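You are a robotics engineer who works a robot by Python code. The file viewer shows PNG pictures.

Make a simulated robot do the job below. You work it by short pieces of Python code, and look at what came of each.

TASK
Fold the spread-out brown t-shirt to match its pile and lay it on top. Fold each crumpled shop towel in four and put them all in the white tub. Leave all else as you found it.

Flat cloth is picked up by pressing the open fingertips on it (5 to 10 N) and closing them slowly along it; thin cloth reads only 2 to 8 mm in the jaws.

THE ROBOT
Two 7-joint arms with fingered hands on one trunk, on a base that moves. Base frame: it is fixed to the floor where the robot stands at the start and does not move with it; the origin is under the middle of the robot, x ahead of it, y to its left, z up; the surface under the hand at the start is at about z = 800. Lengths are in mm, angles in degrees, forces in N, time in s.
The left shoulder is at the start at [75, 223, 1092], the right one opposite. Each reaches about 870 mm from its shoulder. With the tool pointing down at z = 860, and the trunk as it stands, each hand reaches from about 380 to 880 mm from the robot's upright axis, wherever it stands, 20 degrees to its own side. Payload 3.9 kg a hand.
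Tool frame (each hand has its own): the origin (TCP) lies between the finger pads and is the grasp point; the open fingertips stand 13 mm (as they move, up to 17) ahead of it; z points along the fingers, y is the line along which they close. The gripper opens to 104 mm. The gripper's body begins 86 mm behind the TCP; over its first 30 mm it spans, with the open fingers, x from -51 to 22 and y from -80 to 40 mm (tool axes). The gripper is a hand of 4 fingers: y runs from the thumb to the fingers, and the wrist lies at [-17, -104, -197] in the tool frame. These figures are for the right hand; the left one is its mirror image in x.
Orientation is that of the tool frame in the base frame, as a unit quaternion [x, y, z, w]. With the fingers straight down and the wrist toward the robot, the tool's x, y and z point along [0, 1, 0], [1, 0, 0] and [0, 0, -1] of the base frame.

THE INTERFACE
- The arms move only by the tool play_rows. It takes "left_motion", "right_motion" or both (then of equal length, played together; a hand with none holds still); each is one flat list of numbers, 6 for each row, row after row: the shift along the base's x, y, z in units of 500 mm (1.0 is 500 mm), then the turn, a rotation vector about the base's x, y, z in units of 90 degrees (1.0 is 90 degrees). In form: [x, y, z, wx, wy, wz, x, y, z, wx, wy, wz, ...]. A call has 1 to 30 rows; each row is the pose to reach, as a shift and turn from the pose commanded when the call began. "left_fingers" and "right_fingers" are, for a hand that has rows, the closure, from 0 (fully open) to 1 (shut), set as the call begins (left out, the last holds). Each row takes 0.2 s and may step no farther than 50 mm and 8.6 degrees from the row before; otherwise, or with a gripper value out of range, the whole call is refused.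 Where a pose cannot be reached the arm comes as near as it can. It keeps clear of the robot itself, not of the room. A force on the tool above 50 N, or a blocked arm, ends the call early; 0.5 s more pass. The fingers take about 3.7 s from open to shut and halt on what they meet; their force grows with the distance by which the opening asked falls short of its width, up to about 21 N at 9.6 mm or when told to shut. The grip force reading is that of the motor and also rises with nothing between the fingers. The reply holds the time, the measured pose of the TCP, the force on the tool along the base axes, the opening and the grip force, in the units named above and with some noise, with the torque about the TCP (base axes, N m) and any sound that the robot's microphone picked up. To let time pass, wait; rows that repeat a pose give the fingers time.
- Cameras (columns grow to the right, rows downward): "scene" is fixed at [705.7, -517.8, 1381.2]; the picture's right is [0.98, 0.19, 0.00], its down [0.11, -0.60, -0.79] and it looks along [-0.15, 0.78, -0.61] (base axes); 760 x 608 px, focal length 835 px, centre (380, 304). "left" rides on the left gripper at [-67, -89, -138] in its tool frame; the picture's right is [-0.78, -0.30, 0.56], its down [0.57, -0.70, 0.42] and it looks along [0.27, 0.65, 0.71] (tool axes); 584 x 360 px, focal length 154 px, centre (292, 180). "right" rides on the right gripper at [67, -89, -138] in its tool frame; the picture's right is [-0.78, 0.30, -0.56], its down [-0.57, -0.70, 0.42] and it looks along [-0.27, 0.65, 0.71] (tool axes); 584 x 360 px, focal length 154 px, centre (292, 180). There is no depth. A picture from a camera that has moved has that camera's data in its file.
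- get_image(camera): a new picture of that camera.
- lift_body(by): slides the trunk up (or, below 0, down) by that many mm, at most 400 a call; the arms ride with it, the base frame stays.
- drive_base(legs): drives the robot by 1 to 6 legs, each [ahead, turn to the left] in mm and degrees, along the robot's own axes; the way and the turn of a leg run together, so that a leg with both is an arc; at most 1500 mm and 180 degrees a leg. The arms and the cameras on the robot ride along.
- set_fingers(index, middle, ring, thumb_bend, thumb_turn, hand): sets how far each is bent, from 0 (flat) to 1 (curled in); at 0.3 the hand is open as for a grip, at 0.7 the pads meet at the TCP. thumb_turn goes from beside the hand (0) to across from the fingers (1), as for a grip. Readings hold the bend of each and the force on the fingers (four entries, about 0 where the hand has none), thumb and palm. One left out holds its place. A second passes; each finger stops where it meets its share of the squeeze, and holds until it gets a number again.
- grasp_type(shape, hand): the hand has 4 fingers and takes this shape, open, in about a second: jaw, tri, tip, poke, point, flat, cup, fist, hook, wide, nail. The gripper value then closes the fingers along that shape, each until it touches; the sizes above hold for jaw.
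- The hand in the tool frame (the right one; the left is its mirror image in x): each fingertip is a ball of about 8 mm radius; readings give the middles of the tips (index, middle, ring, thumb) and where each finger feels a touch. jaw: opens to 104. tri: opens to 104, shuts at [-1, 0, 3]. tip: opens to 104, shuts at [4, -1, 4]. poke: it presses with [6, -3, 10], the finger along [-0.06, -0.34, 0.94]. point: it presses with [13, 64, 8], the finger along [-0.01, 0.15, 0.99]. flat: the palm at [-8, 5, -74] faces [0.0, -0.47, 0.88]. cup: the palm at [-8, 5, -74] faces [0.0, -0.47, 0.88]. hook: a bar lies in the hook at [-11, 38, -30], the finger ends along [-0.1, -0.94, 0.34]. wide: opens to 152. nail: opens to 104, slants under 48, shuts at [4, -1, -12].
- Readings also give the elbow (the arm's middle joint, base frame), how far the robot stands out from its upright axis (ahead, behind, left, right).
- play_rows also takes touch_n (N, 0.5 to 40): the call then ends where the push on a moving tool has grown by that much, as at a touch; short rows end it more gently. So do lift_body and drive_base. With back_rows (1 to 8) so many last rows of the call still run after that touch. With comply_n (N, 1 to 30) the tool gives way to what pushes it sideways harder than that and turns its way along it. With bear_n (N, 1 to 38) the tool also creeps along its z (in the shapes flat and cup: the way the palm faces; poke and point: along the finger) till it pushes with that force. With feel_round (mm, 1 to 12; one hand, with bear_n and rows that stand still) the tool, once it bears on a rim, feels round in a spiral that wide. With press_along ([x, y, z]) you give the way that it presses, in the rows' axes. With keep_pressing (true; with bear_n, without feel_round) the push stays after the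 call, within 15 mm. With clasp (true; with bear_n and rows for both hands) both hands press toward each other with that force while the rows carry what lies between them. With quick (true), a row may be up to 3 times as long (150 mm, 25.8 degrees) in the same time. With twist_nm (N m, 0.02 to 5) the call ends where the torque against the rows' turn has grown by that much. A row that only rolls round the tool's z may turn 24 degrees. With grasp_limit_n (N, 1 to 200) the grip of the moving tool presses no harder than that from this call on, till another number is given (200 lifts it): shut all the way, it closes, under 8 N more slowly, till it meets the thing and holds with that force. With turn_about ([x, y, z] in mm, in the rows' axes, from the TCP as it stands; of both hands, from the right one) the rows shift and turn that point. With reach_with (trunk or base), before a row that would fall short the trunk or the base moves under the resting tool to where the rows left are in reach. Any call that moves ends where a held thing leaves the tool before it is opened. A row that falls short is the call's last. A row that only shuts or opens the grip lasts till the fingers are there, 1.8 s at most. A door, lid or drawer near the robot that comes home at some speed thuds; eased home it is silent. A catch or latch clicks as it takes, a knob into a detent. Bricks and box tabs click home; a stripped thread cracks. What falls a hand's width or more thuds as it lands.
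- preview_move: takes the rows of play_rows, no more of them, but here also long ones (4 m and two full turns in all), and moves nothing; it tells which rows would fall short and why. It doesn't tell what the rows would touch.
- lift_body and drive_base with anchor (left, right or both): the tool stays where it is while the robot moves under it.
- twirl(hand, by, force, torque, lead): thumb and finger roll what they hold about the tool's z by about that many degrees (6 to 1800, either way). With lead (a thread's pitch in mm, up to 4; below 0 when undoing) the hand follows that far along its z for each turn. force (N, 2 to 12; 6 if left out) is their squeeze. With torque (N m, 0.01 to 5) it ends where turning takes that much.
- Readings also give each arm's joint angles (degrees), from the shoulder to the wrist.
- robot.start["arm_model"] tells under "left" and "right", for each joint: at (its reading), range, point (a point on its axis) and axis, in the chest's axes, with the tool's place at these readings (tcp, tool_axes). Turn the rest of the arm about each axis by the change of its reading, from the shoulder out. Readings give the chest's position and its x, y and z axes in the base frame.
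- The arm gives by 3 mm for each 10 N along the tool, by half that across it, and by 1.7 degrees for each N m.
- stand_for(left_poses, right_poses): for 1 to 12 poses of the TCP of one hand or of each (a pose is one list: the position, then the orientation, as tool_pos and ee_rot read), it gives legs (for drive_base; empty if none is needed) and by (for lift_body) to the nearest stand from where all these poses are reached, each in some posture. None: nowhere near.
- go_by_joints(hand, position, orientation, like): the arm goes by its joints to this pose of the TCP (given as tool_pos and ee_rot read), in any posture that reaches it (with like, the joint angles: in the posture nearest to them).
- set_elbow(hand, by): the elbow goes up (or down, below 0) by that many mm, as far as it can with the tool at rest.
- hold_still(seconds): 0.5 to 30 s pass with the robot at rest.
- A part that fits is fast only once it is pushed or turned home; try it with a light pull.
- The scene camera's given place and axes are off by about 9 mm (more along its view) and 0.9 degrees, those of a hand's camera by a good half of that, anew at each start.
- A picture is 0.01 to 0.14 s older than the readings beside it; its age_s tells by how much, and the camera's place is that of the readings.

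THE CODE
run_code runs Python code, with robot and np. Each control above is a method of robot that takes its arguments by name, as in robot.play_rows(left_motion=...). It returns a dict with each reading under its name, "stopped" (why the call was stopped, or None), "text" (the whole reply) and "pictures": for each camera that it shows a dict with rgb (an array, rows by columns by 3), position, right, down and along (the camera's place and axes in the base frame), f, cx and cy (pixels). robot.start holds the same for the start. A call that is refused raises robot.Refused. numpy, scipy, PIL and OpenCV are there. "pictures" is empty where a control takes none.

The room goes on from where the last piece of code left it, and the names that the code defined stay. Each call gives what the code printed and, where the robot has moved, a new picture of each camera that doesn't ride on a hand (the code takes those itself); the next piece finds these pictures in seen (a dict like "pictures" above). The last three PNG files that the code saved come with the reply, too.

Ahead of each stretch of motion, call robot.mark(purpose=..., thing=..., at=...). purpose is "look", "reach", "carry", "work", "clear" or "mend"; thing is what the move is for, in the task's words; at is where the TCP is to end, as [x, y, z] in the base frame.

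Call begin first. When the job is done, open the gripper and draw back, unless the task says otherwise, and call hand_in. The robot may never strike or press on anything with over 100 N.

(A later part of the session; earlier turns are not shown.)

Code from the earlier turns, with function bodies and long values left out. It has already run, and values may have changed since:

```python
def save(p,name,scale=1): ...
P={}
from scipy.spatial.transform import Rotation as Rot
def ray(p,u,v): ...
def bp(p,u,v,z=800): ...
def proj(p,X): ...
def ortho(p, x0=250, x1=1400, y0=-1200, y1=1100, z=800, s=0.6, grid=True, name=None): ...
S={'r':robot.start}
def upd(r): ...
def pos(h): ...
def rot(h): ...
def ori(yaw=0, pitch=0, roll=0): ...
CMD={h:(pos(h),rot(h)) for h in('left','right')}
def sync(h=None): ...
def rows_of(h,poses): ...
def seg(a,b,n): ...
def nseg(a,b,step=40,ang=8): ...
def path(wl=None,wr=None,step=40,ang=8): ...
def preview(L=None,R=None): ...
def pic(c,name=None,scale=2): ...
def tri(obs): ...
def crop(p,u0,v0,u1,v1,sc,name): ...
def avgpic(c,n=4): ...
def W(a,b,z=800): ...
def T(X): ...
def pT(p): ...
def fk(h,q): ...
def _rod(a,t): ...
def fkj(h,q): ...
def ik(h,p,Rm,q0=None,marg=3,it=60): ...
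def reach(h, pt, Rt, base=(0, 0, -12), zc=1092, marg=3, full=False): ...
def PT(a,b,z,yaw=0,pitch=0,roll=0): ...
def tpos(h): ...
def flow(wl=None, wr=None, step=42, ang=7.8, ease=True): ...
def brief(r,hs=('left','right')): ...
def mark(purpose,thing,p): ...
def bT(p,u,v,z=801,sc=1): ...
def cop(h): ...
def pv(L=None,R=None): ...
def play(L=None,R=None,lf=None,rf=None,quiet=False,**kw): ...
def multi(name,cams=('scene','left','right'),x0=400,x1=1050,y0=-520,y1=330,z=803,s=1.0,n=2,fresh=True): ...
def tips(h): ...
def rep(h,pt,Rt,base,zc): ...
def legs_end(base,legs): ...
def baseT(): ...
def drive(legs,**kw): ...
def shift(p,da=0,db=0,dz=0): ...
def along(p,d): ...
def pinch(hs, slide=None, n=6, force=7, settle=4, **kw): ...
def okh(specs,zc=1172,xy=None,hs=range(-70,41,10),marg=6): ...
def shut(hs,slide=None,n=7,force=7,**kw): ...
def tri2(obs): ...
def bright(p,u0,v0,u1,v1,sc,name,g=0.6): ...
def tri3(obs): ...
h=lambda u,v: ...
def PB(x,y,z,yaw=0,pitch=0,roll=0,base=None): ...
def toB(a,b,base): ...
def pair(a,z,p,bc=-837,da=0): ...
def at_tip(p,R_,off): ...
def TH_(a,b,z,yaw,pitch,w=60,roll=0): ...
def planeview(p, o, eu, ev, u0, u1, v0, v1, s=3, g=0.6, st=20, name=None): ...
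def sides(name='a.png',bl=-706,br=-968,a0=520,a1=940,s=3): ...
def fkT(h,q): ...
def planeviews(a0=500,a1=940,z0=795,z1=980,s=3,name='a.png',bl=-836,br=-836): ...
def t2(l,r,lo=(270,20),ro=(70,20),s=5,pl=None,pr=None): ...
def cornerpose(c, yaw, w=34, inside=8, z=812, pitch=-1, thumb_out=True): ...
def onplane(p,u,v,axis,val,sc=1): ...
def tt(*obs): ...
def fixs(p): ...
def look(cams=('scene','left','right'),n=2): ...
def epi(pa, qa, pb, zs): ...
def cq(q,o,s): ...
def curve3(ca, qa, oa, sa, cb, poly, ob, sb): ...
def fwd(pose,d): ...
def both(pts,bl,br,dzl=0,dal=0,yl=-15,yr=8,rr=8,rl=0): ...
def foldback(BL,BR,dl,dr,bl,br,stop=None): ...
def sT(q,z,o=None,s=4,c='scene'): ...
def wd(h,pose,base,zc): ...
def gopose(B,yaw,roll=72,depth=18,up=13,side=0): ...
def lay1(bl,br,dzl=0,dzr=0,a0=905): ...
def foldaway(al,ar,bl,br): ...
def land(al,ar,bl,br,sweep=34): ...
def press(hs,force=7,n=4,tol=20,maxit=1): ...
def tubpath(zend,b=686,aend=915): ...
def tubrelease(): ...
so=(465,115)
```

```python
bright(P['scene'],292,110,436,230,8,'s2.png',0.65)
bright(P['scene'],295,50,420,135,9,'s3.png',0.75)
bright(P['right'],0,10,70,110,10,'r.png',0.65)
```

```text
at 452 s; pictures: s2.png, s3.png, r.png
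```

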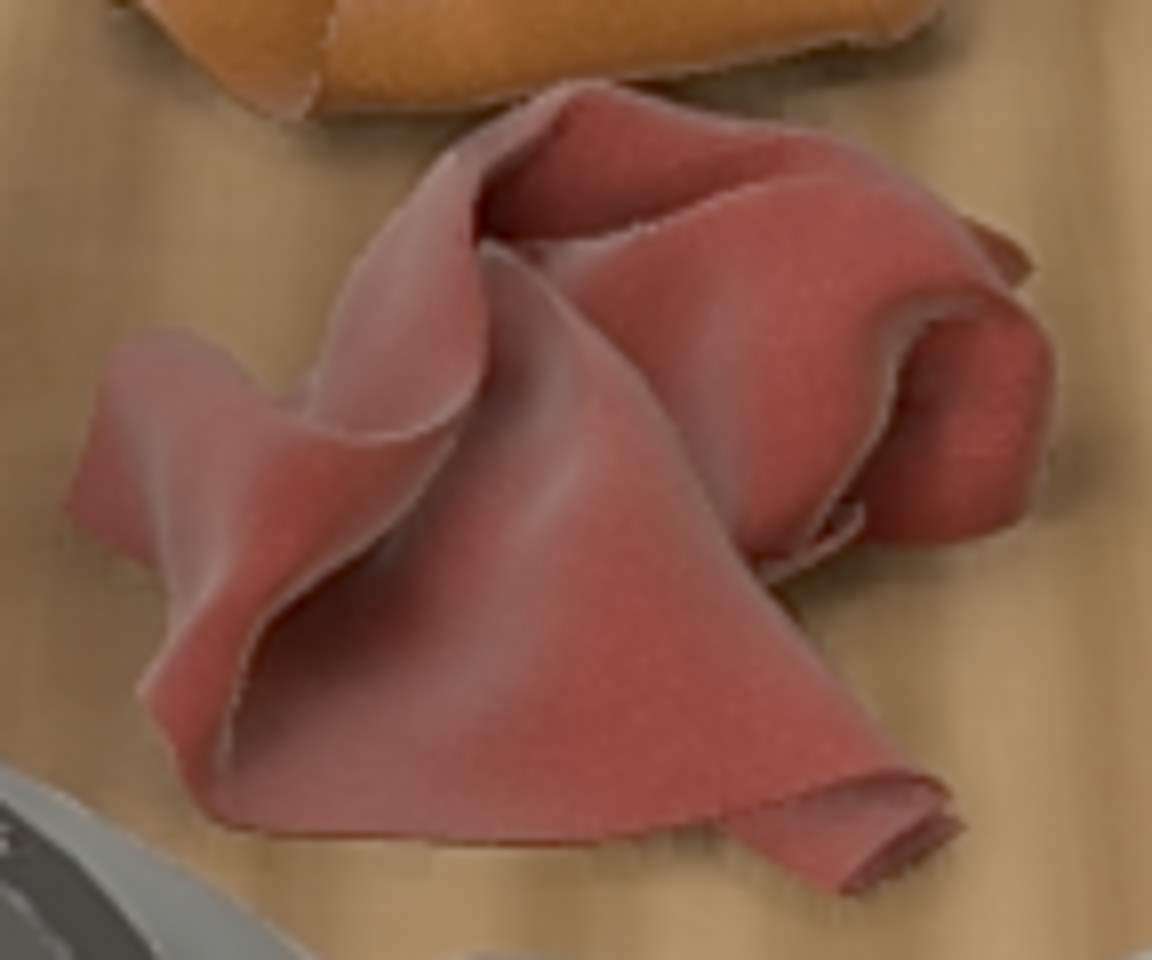

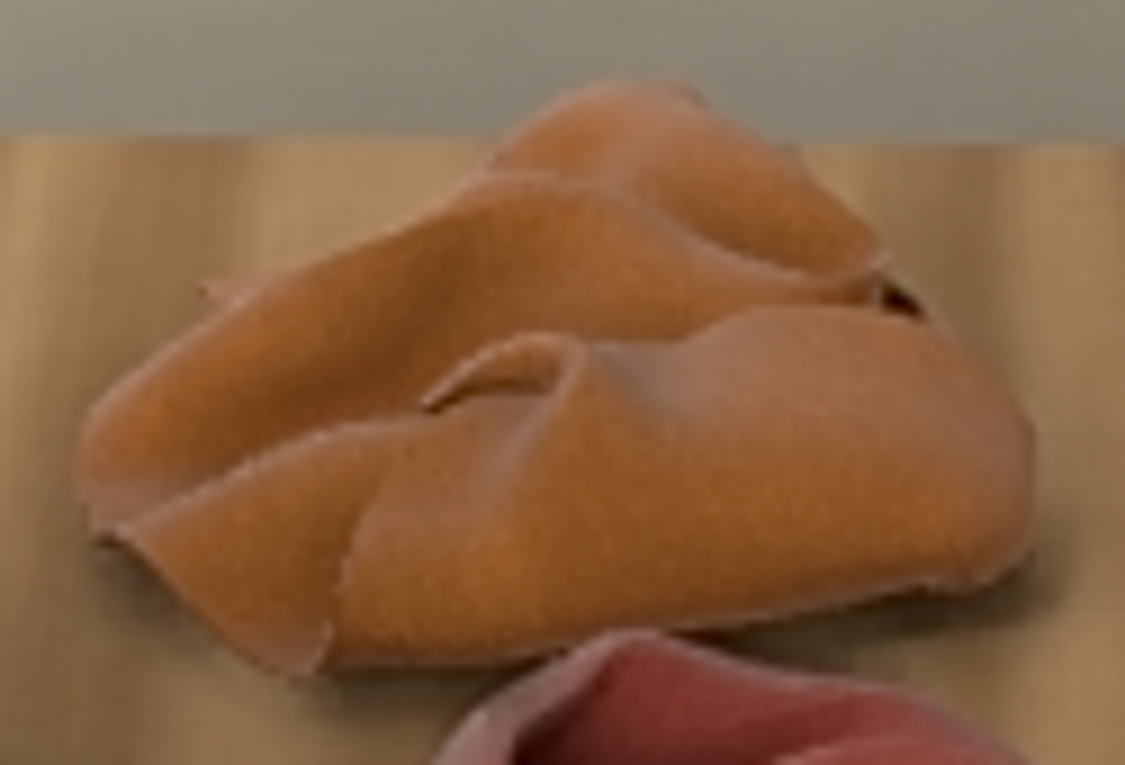

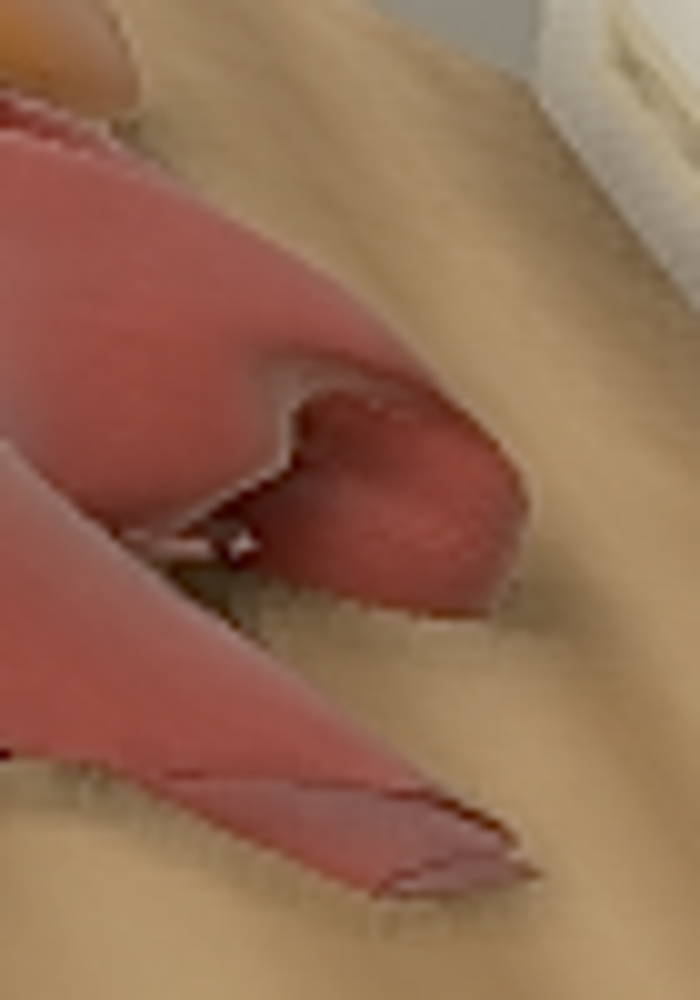

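```python
def PZY(p,z,y):
    z=np.array(z,float); z/=np.linalg.norm(z); y=np.array(y,float); y-=z*(y@z); y/=np.linalg.norm(y); x=np.cross(y,z)
    M=np.array([W(*x),W(*y),W(*z)]).T
    return (W(*p),Rot.from_matrix(M))
G=PZY((744,349,832),(0.76,0.0,-0.65),(-0.25,0.9,-0.3))
pre=fwd(G,-75)
print(T(pre[0]), T(pre[0]+pre[1].apply([-17,-104,-197])), T(pre[0]+pre[1].apply([67,-89,-138])), T(G[0]+G[1].apply([67,-89,-138])))
midR=(W(660,130,960),Rot.from_rotvec((pre[1]*CMD['right'][1].inv()).as_rotvec()*0.65)*CMD['right'][1])
L,R=flow([PT(780,610,985,-10,0),PT(700,530,1000,-25,5)],[midR,pre])
print(len(L)); pv(L,R)
```

```text
[687.00284979 349.         880.74756268] [ 574.33163088  260.35914215 1052.10098328] [565.20261859 240.68613812 950.65329209] [622.1997688  240.68613812 901.90572941]
15
every row is in reach
at 452 s; pictures: scene
```

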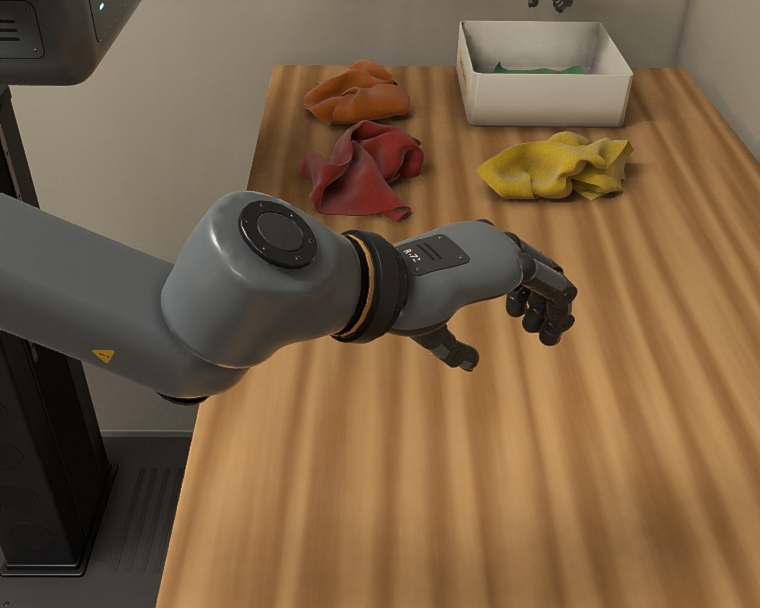

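```python
mark('reach','yellow shop towel',pre)
r=play(L,R,lf=0.68,rf=0.64)
look(n=3)
save(P['left'],'l.png',2); save(P['right'],'r.png',2); bright(P['scene'],380,60,660,260,4,'s2.png',0.8)
```

```text
t=455.7 stopped=None
  left: T=[700.3 530.2 999.7] F=[-0.2, 0.0, -0.4] w=32.4 gf=0.1 ff=[0.0, 0.0, 0.0, 0.0, 0.1, 0.0] elbowT=[ 297.  725. 1320.]
  right: T=[686.6 348.7 880.6] F=[-1.1, -1.7, 1.5] w=37.1 gf=0.1 ff=[0.0, 0.0, 0.1, 0.0, 0.0, 0.1] elbowT=[ 531.  -81. 1114.]
at 456 s; pictures: scene, l.png, r.png, s2.png
```

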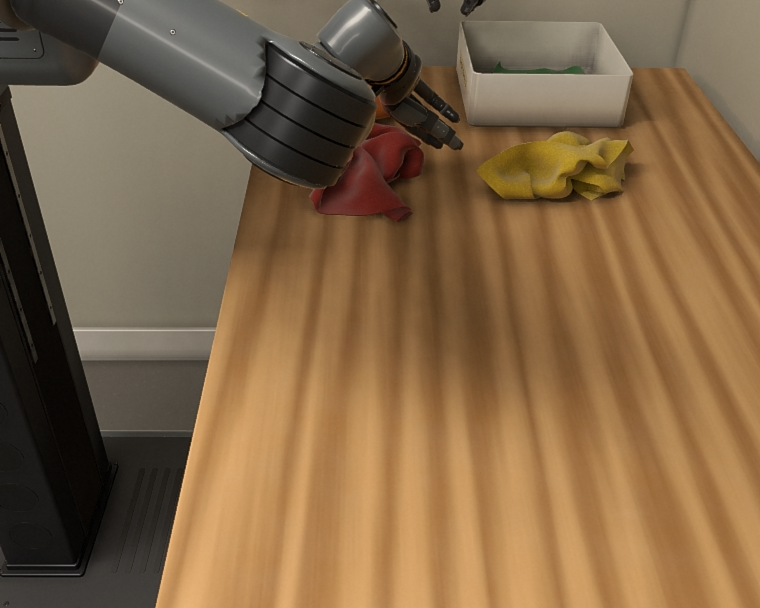

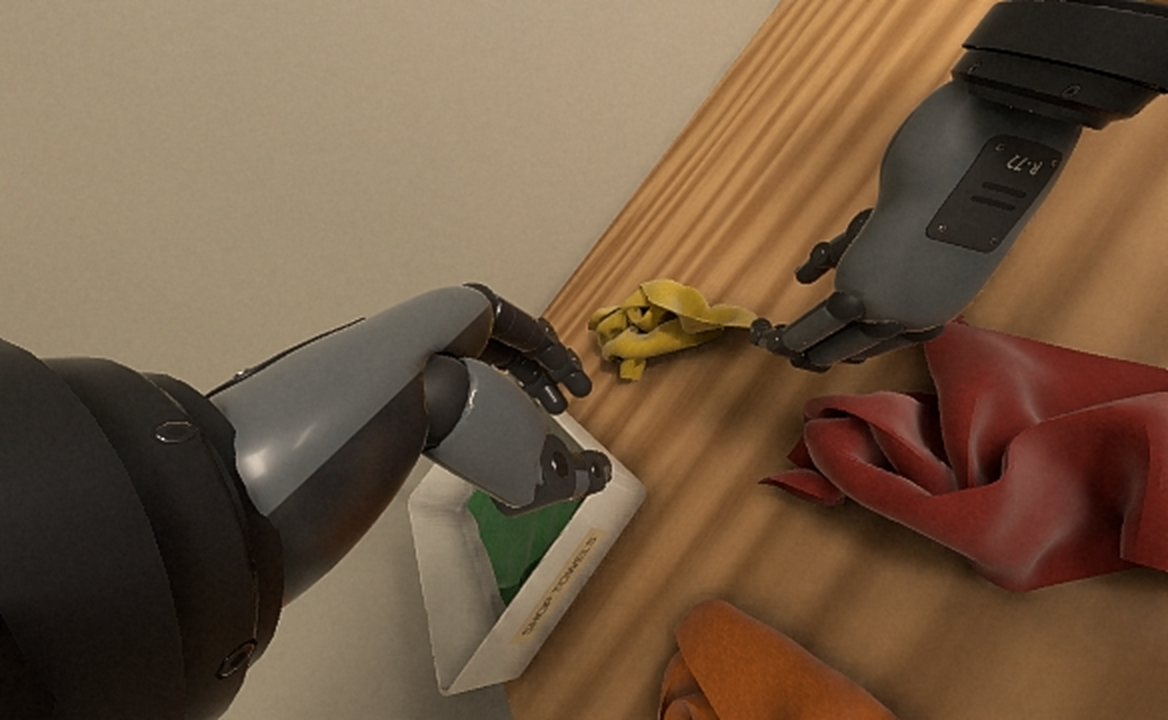

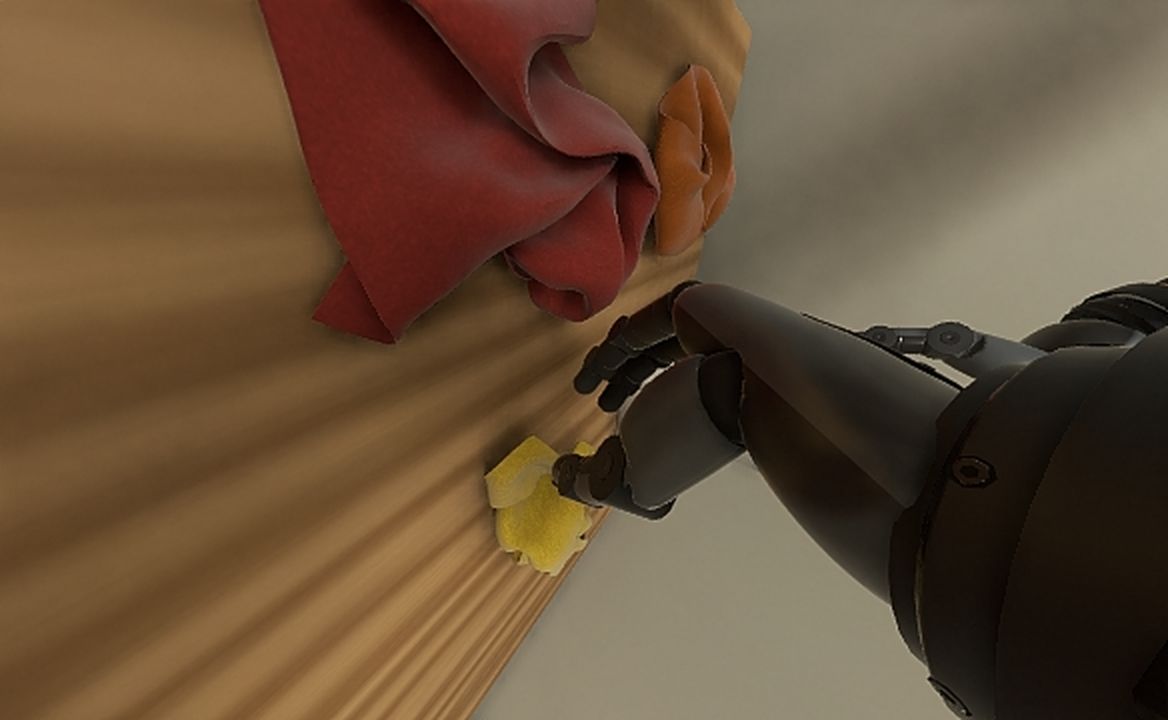

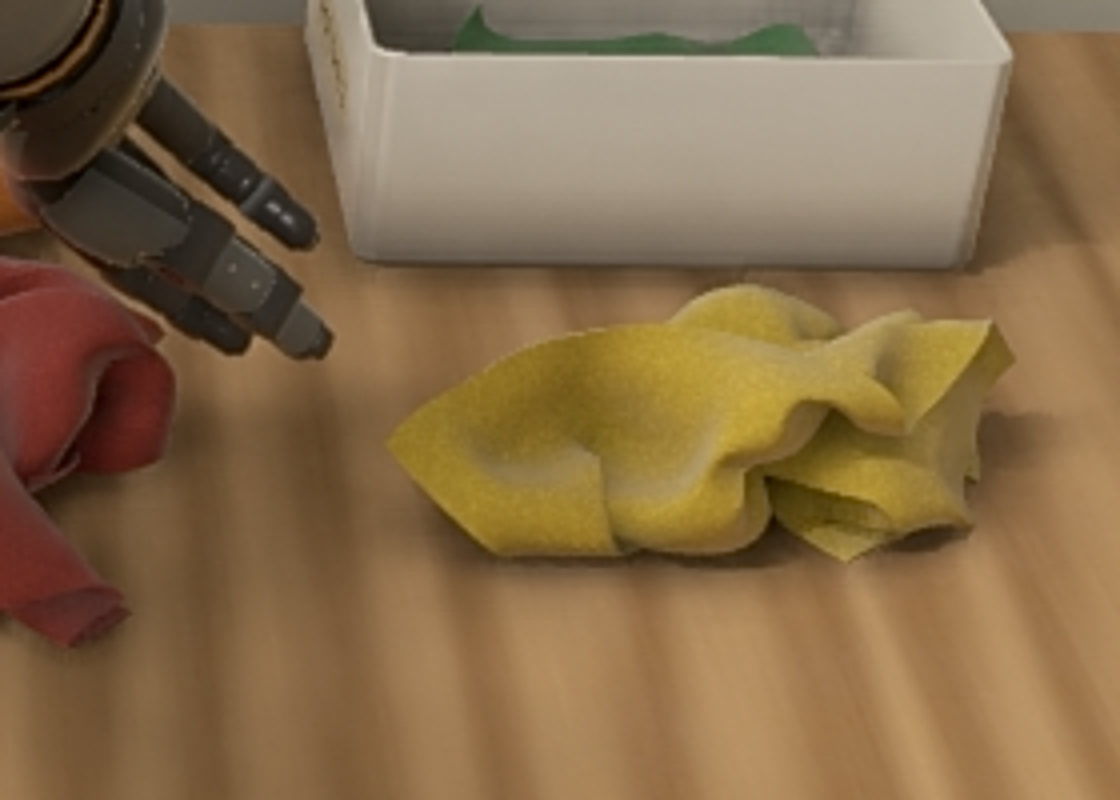

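```python
bright(P['left'],285,125,405,200,10,'l.png',0.7)
bright(P['right'],230,200,320,295,10,'r.png',0.7)
PS={k:P[k] for k in P}; KEEP={'redL':P['left'],'redR':P['right']}
print(tt(('scene',(80,390),(465,115),7),('right',(531,435),(0,0),2)))
print(tt(('scene',(265,585),(465,115),7),('right',(485,477),(0,0),2)))
```

```text
(array([725., 348., 833.]), [[0.2, -0.7], [-0.6, -0.2]])
(array([761., 320., 808.]), [[0.9, -2.1], [-1.9, -0.8]])
at 456 s; pictures: l.png, r.png
```

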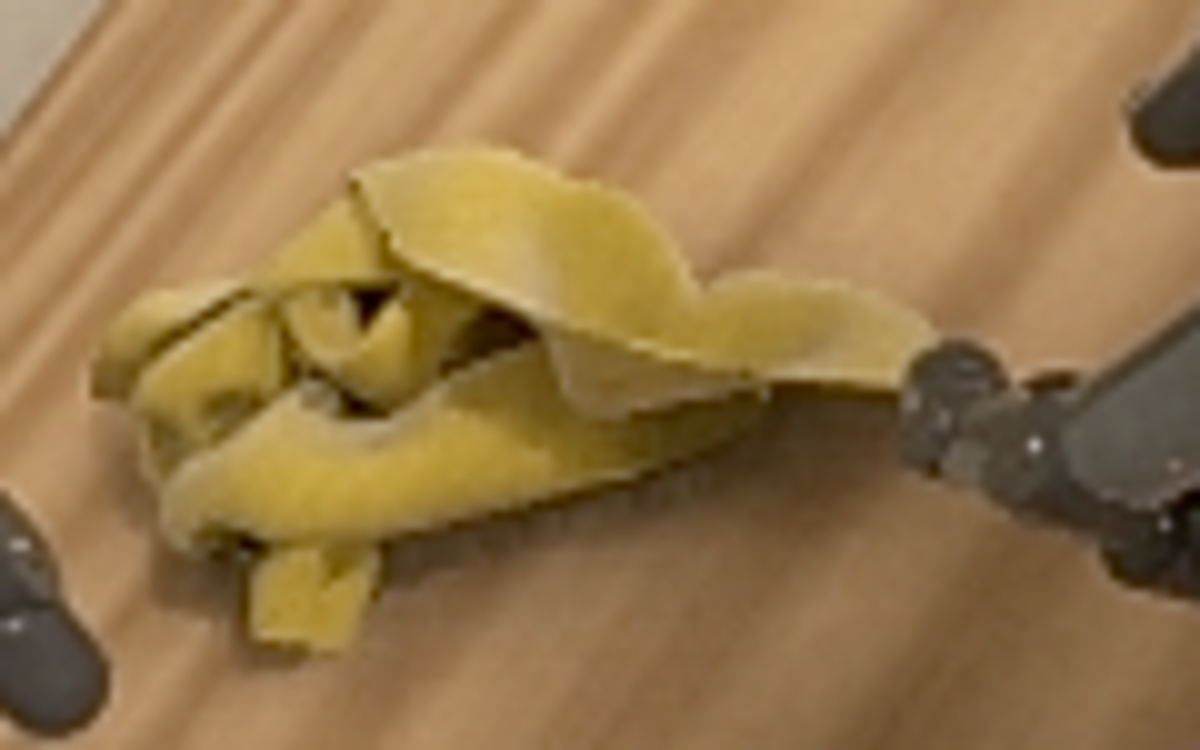

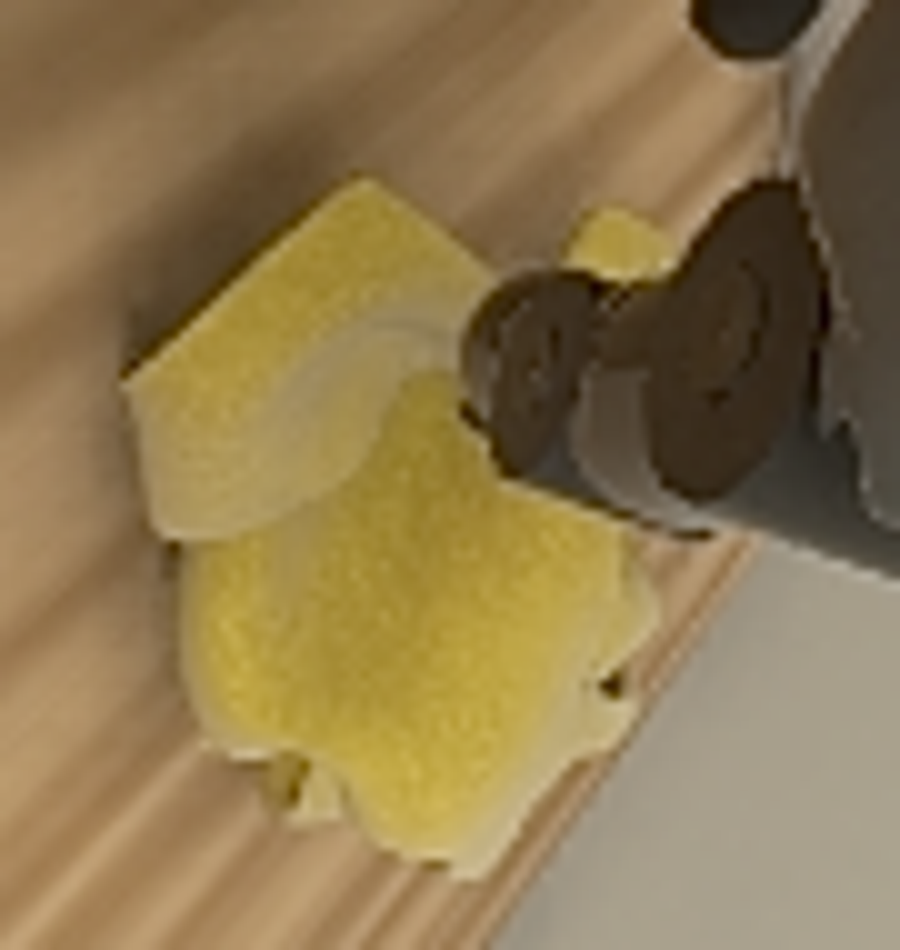

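```python
def edge3(pA,ptsA,oA,sA,pB,ptsB,oB,sB,zs=np.arange(795,1300,0.5)):
    B=np.array([cq(q,oB,sB) for q in ptsB],float); t=np.linspace(0,len(B)-1,300); Bd=np.c_[np.interp(t,range(len(B)),B[:,0]),np.interp(t,range(len(B)),B[:,1])]
    for q in ptsA:
        u,v=cq(q,oA,sA); d=np.array(pA['along'])+np.array(pA['right'])*(u-pA['cx'])/pA['f']+np.array(pA['down'])*(v-pA['cy'])/pA['f']
        X=np.array(pA['position'])+np.outer(np.arange(60,1600,0.5),d/np.linalg.norm(d)); X=X[X[:,2]>790]
        Y=X-np.array(pB['position']); zz=Y@pB['along']; ok=zz>20
        uv=np.c_[pB['cx']+pB['f']*(Y@pB['right'])/zz,pB['cy']+pB['f']*(Y@pB['down'])/zz]
        D=np.linalg.norm(uv[:,None]-Bd[None],axis=2).min(1); D[~ok]=1e9; i=D.argmin(); print(q,np.round(T(X[i])),round(D[i],1))
edge3(P['scene'],[(140,330),(200,295),(270,250),(340,215),(430,192),(560,180)],(465,115),7,P['left'],[(960,395),(900,390),(800,380),(700,365),(600,340),(500,305),(400,255),(350,180)],(285,125),10)
print(tt(('scene',(80,390),(465,115),7),('right',(362,178),(230,200),10)))
```

```text
(140, 330) [738. 361. 838.] 0.1
(200, 295) [750. 366. 842.] 0.1
(270, 250) [764. 373. 849.] 0.1
(340, 215) [778. 377. 854.] 0.1
(430, 192) [795. 380. 857.] 0.1
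(560, 180) [820. 380. 859.] 0.0
(array([725., 348., 833.]), [[0.3, -0.9], [-0.8, -0.3]])
at 456 s; pictures: none, as the robot has not moved
```

```python
G=PZY((747,349,831),(0.76,0.0,-0.65),(-0.25,0.9,-0.3))
_,R=flow(None,[G],step=22)
mark('reach','yellow shop towel',G)
if pv(None,R): r=play(None,R)
look(n=2)
bright(P['left'],285,105,425,200,8,'l.png',0.7)
bright(P['right'],220,130,380,300,6,'r.png',0.7); bright(P['scene'],420,90,660,230,5,'s2.png',0.8)
```

```text
every row is in reach
t=457.1 stopped=None
  right: T=[746.9 349.  830.8] F=[-0.8, -1.8, 1.3] w=37.1 gf=0.0 ff=[0.1, 0.1, 0.0, 0.0, 0.0, 0.0] elbowT=[ 531.  -59. 1102.]
at 457 s; pictures: scene, l.png, r.png, s2.png
```

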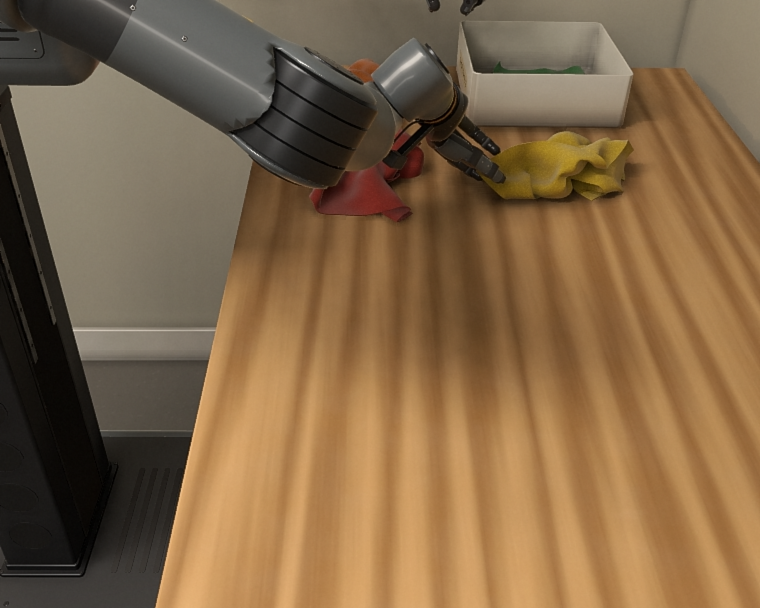

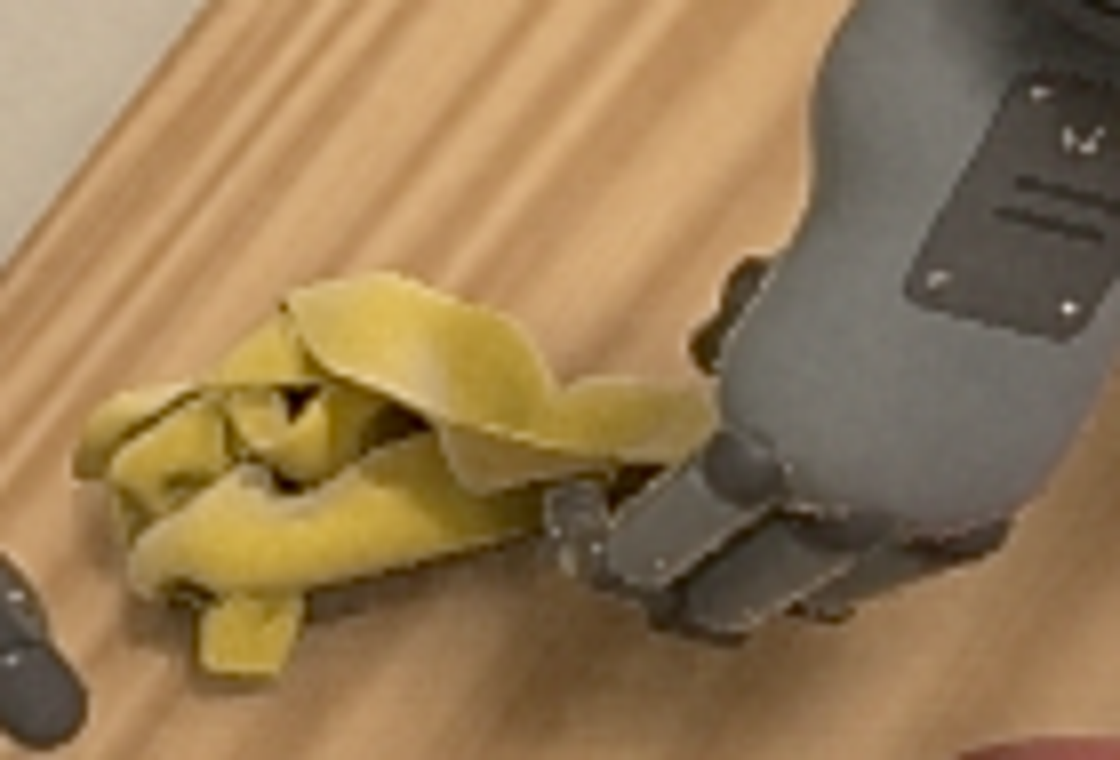

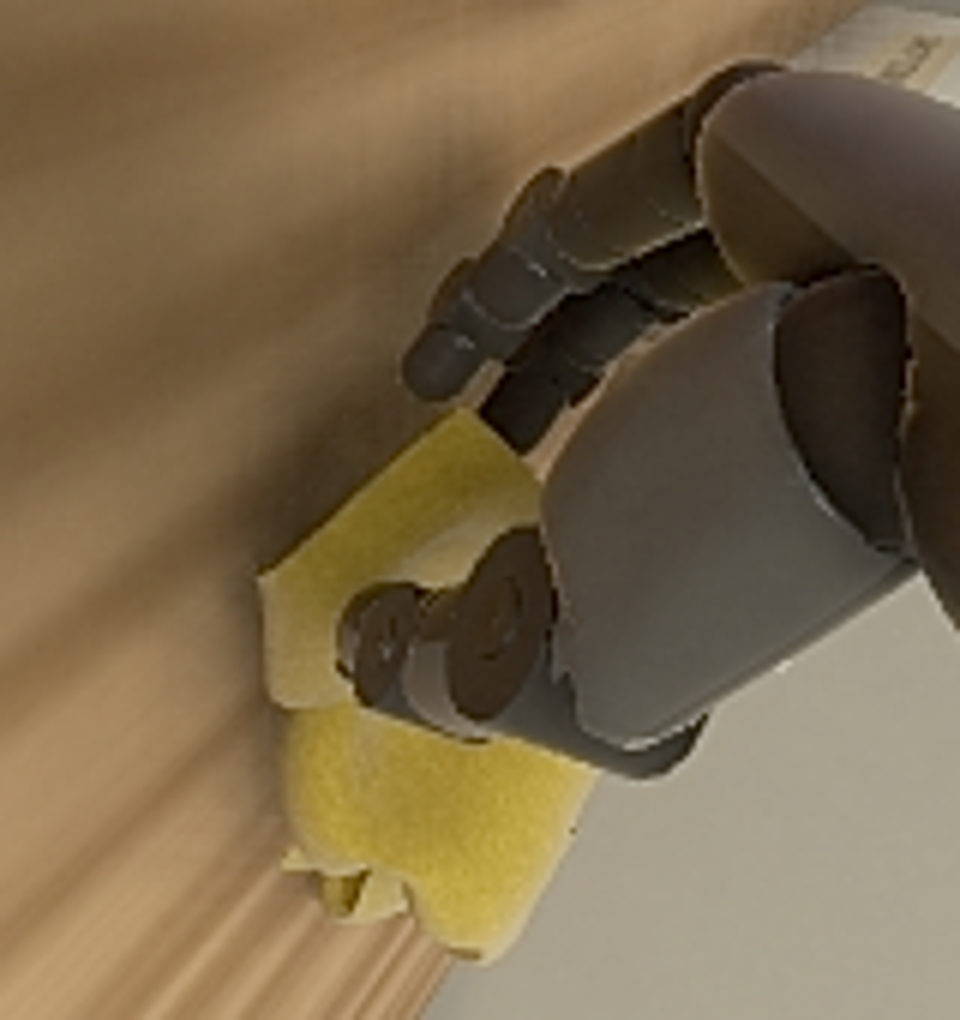

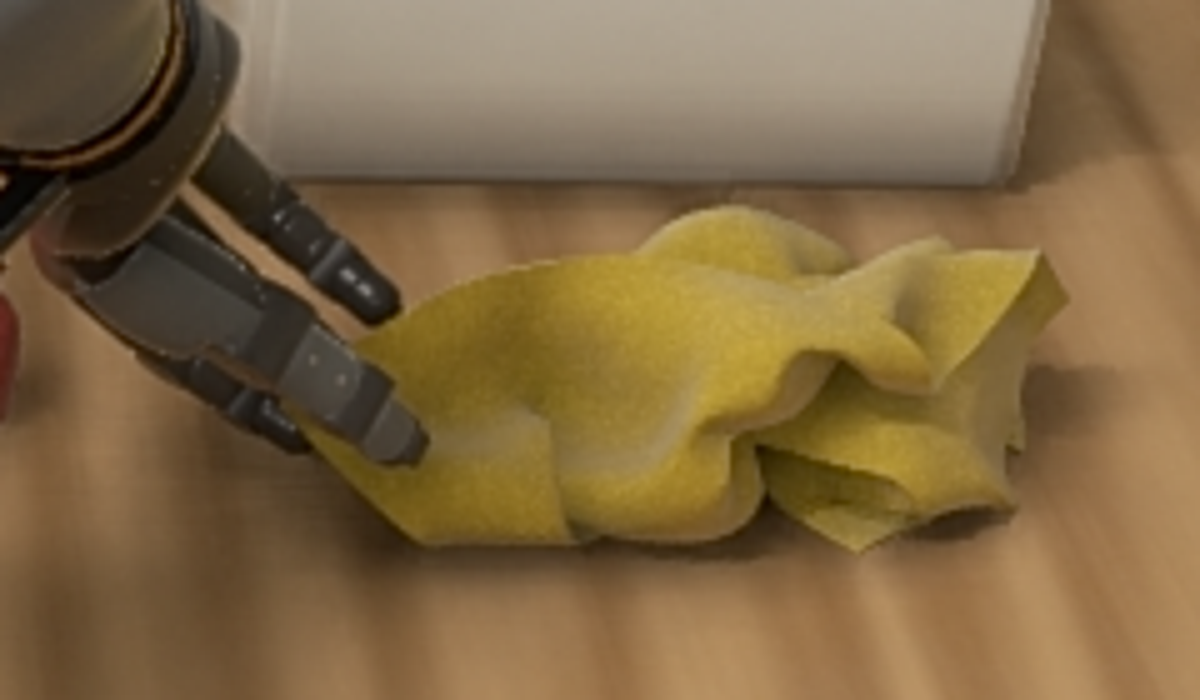

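```python
mark('reach','yellow shop towel',G)
r=play(None,[G]*7,rf=1)
def slerp(p0,p1,f,pt=None):
    return (W(*pt) if pt is not None else np.asarray(p0[0])*(1-f)+np.asarray(p1[0])*f, Rot.from_rotvec((p1[1]*p0[1].inv()).as_rotvec()*f)*p0[1])
HR=PT(790,110,1268,-15,5,26)
LP=fwd(PT(726,160,994,45,0,-72),-115)
l0=CMD['left']
WR=[slerp(G,HR,0.15,(770,345,920)),slerp(G,HR,0.45,(800,310,1070)),slerp(G,HR,0.8,(798,220,1220)),HR]
WL=[slerp(l0,LP,0.15,(690,520,1005)),slerp(l0,LP,0.4,(670,480,1020)),slerp(l0,LP,0.75,(655,370,1030)),LP]
L,R=flow(WL,WR,step=36)
print(len(L),T(LP[0])); pv(L,R)
```

```text
t=459.6 stopped=None
  right: T=[746.7 349.  831.1] F=[-1.0, -2.0, 1.4] w=0.0 gf=21.2 ff=[0.0, 0.0, 0.0, 0.0, 0.1, 0.0] elbowT=[ 531.  -59. 1102.]
20 [ 648.66267112  237.33732888 1029.53695435]
left hand would fall short: row 13, 14, 15, 16, 17, 18, 19, 20 (row 13: joint 3, 7 at its end (1 is at the shoulder); short by 17.0 mm and 5.0 degrees; the last pose is in reach with the trunk moved by -50.0 mm; with reach_with the robot looks for a place from which the rows are in reach)
at 460 s; pictures: scene
```

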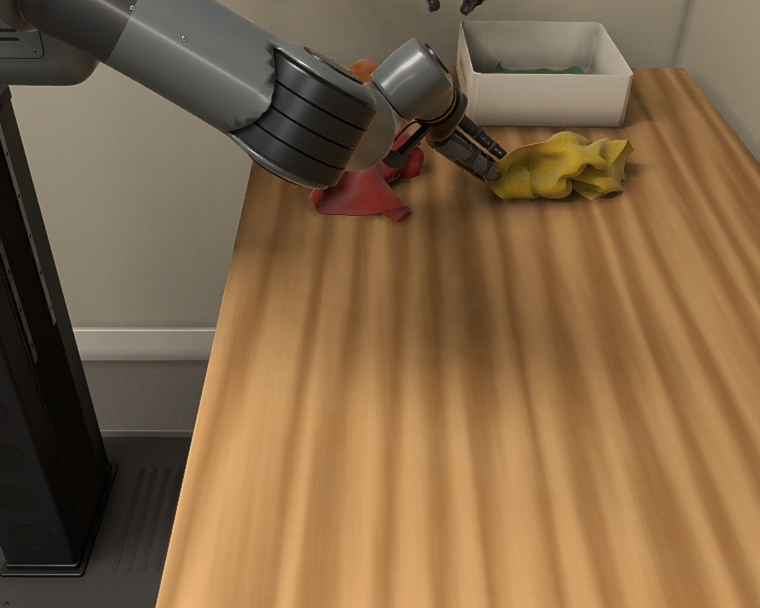

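```python
HR=PT(790,270,1268,-20,5,26)
LP=fwd(PT(728,316,994,42,0,-72),-110)
WR=[slerp(G,HR,0.15,(768,345,920)),slerp(G,HR,0.5,(795,320,1080)),slerp(G,HR,0.85,(795,285,1220)),HR]
WL=[slerp(l0,LP,0.15,(692,522,1005)),slerp(l0,LP,0.45,(675,490,1020)),slerp(l0,LP,0.8,(660,425,1028)),LP]
L,R=flow(WL,WR,step=36)
print(len(L),T(LP[0])); pv(L,R)
```

```text
20 [ 657.99808742  393.74500017 1027.99186938]
left hand would fall short: row 10, 11, 12, 13, 14, 15, 16, 17, 18, 19, 20 (row 10: joint 3 at its end (1 is at the shoulder); short by 7.0 mm and 4.0 degrees; another posture of the arm reaches the last pose; with reach_with the robot looks for a place from which the rows are in reach)
at 460 s; pictures: scene
```

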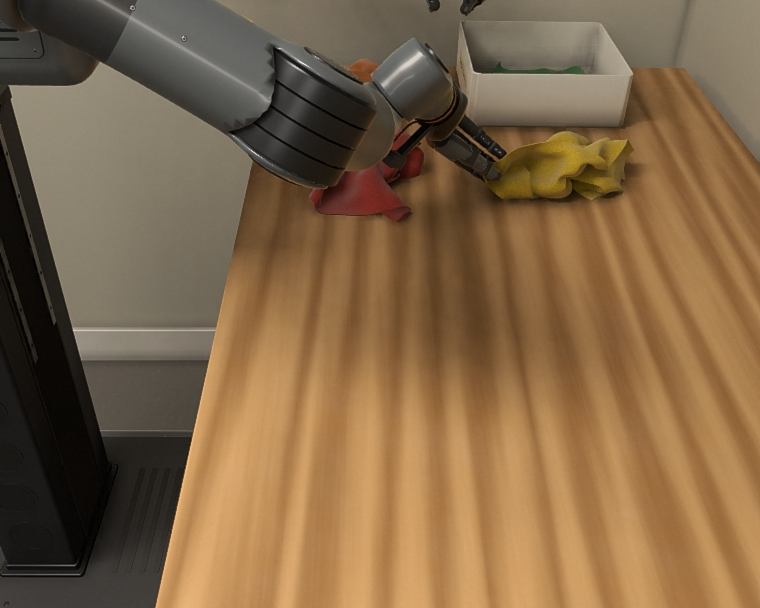

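```python
m=robot.start['arm_model']
print([j['range'] for j in m['left']['joints']] if 'joints' in m['left'] else m['left'])
print(S['r']['left_joint angles'] if 'left_joint angles' in S['r'] else [k for k in S['r']])
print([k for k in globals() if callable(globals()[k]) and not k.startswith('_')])
```

```text
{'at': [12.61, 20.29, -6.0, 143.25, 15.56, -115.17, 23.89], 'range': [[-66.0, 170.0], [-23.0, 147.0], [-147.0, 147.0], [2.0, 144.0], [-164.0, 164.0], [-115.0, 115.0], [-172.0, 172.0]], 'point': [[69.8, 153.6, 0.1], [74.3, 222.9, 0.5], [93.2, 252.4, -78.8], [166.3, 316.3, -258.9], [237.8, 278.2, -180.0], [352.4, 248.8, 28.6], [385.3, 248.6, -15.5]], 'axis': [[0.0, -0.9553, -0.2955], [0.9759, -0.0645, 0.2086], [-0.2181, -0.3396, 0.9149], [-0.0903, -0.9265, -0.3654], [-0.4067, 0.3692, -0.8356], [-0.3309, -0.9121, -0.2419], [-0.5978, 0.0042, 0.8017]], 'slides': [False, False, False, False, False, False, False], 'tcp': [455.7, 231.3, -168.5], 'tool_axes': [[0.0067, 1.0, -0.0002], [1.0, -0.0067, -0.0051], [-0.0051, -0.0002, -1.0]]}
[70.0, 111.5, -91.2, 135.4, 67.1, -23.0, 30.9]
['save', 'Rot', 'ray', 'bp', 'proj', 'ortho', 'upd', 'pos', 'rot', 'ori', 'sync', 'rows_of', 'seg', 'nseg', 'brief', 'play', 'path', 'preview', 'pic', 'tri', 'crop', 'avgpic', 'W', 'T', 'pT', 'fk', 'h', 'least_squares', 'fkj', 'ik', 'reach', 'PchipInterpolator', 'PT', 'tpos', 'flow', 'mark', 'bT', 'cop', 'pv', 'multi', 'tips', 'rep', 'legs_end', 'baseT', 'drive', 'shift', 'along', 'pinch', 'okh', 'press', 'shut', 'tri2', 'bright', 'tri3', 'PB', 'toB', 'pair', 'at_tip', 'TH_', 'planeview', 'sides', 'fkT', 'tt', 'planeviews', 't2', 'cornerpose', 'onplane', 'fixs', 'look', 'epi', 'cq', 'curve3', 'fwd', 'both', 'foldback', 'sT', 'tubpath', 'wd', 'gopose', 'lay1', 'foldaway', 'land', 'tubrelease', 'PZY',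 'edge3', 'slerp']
at 460 s; pictures: none, as the robot has not moved
```

```python
def tryL(wl,step=36):
    L,_=flow(wl,None,step=step); print(len(L),end=' '); return pv(L,None)
for a in (728,770,800):
  for yaw in (42,25):
    LP=fwd(PT(a,316,994,yaw,0,-72),-110)
    print(a,yaw,end=': ')
    tryL([slerp(l0,LP,0.3,(a-5,530,990)),slerp(l0,LP,0.7,(a-30,480,1005)),LP])
```

```text
728 42: 13 every row is in reach
728 25: 12 every row is in reach
770 42: 13 every row is in reach
770 25: 12 every row is in reach
800 42: 14 every row is in reach
800 25: 12 every row is in reach
at 460 s; pictures: scene
```

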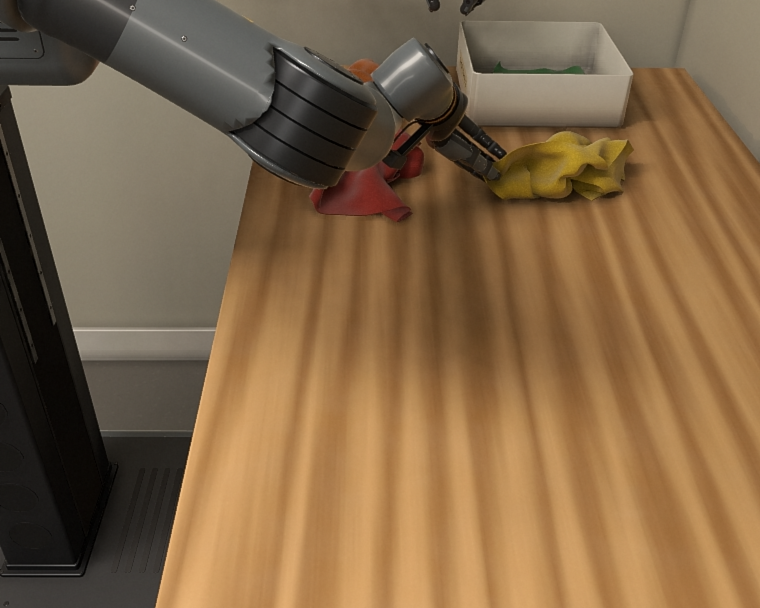

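```python
HR=PT(805,265,1268,-20,5,26)
LP=fwd(PT(745,316,994,40,0,-72),-115)
WR=[slerp(G,HR,0.15,(770,345,920)),slerp(G,HR,0.5,(803,320,1080)),slerp(G,HR,0.85,(807,282,1220)),HR]
WL=[slerp(l0,LP,0.15,(722,532,994)),slerp(l0,LP,0.42,(735,522,990)),slerp(l0,LP,0.8,(705,460,1010)),LP]
L,R=flow(WL,WR,step=34)
print(len(L),T(LP[0]))
if pv(L,R):
    mark('carry','yellow shop towel',HR)
    r=play(L,R)
    look(n=2); save(P['left'],'l.png',2); save(P['right'],'r.png',2)
```

```text
20 [ 674.69735535  399.78342933 1029.53695435]
every row is in reach
t=464.8 stopped=None
  left: T=[ 674.5  399.9 1028.7] F=[-0.3, 0.1, -0.2] w=32.4 gf=0.2 ff=[0.2, 0.0, 0.1, 0.0, 0.0, 0.1] elbowT=[ 160.  617. 1011.]
  right: T=[ 804.5  264.9 1267.9] F=[-0.8, 0.0, -0.7] w=0.0 gf=20.7 ff=[0.0, 0.1, 0.1, 0.0, 0.0, 0.0] elbowT=[ 563.   11. 1161.]
at 466 s; pictures: scene, l.png, r.png
```

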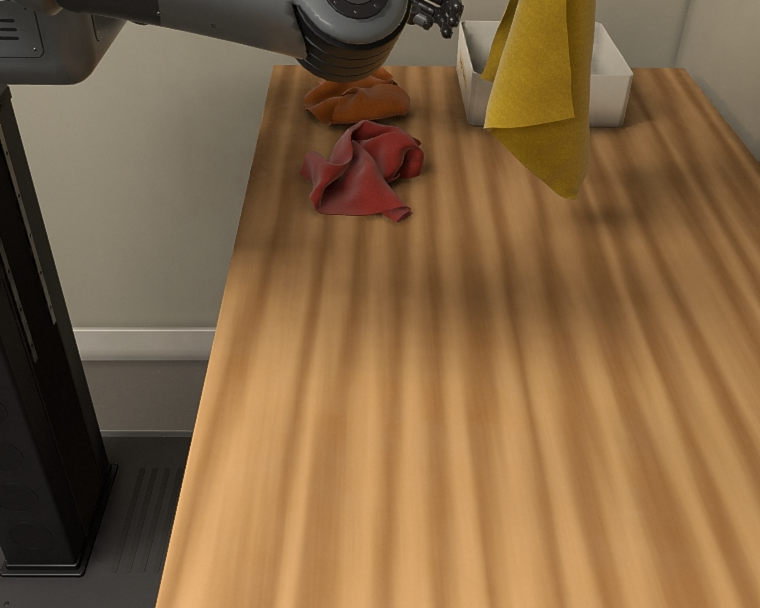

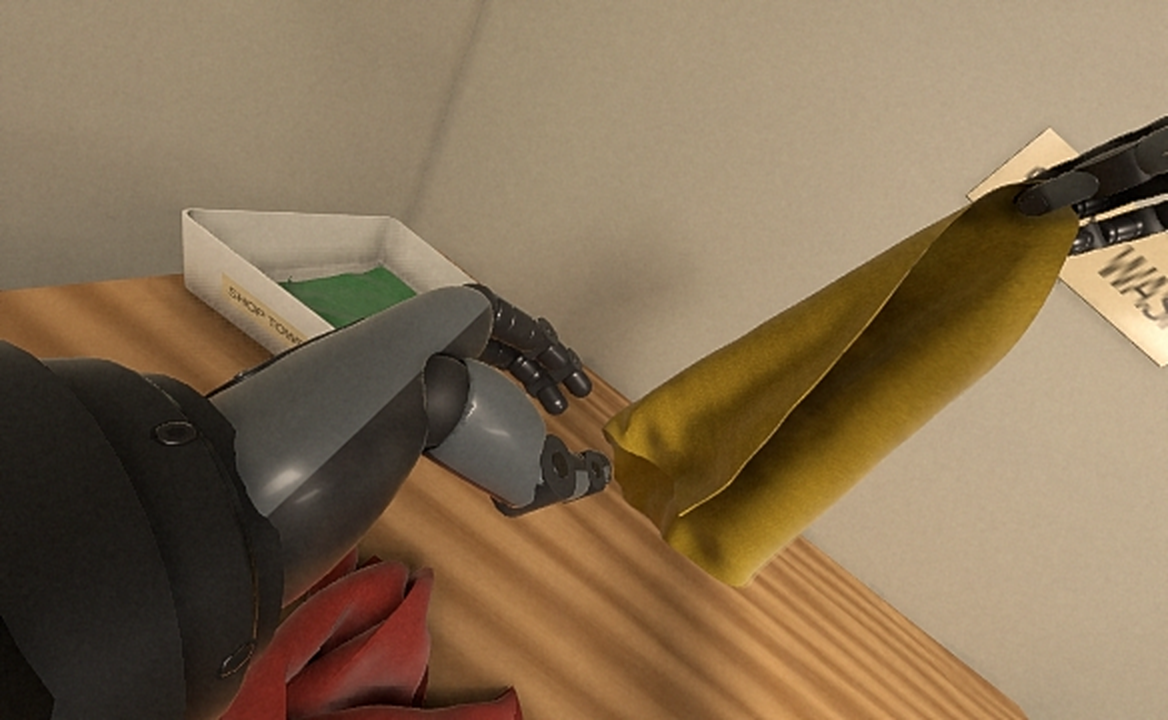

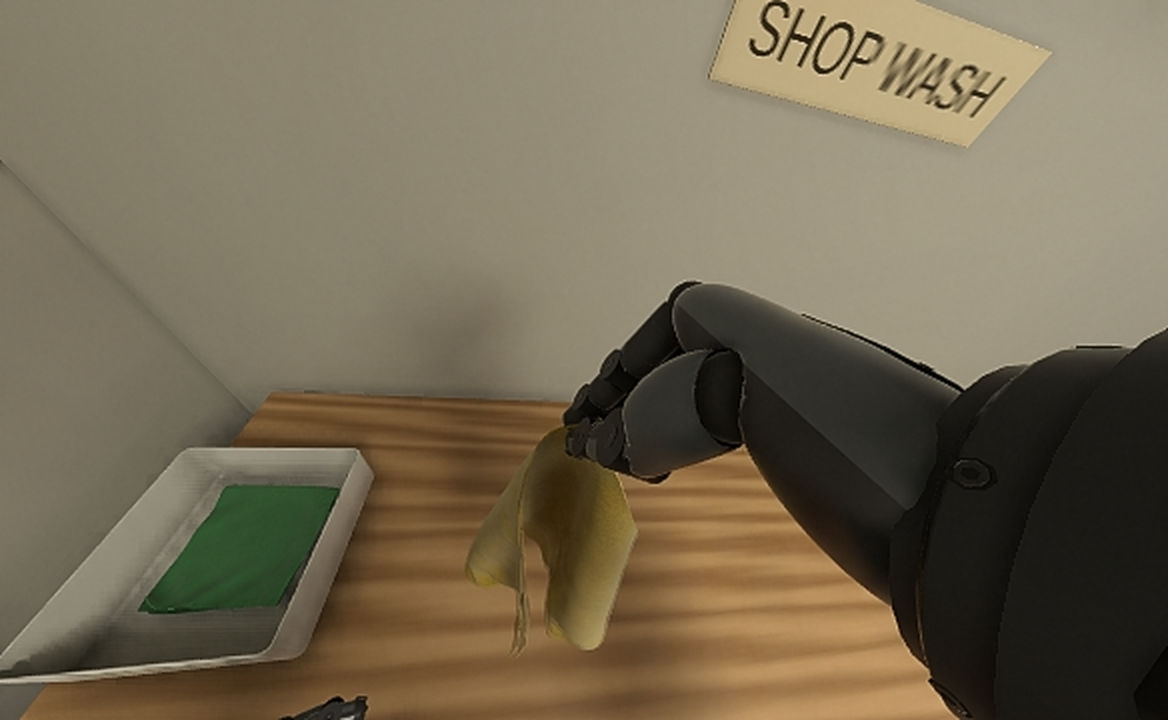

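```python
look(n=4)
bright(P['left'],290,170,420,305,8,'l.png',0.6)
bright(P['right'],220,200,330,335,8,'r.png',0.6); bright(P['scene'],440,0,620,210,5,'s2.png',0.8)
```

```text
at 469 s; pictures: l.png, r.png, s2.png
```

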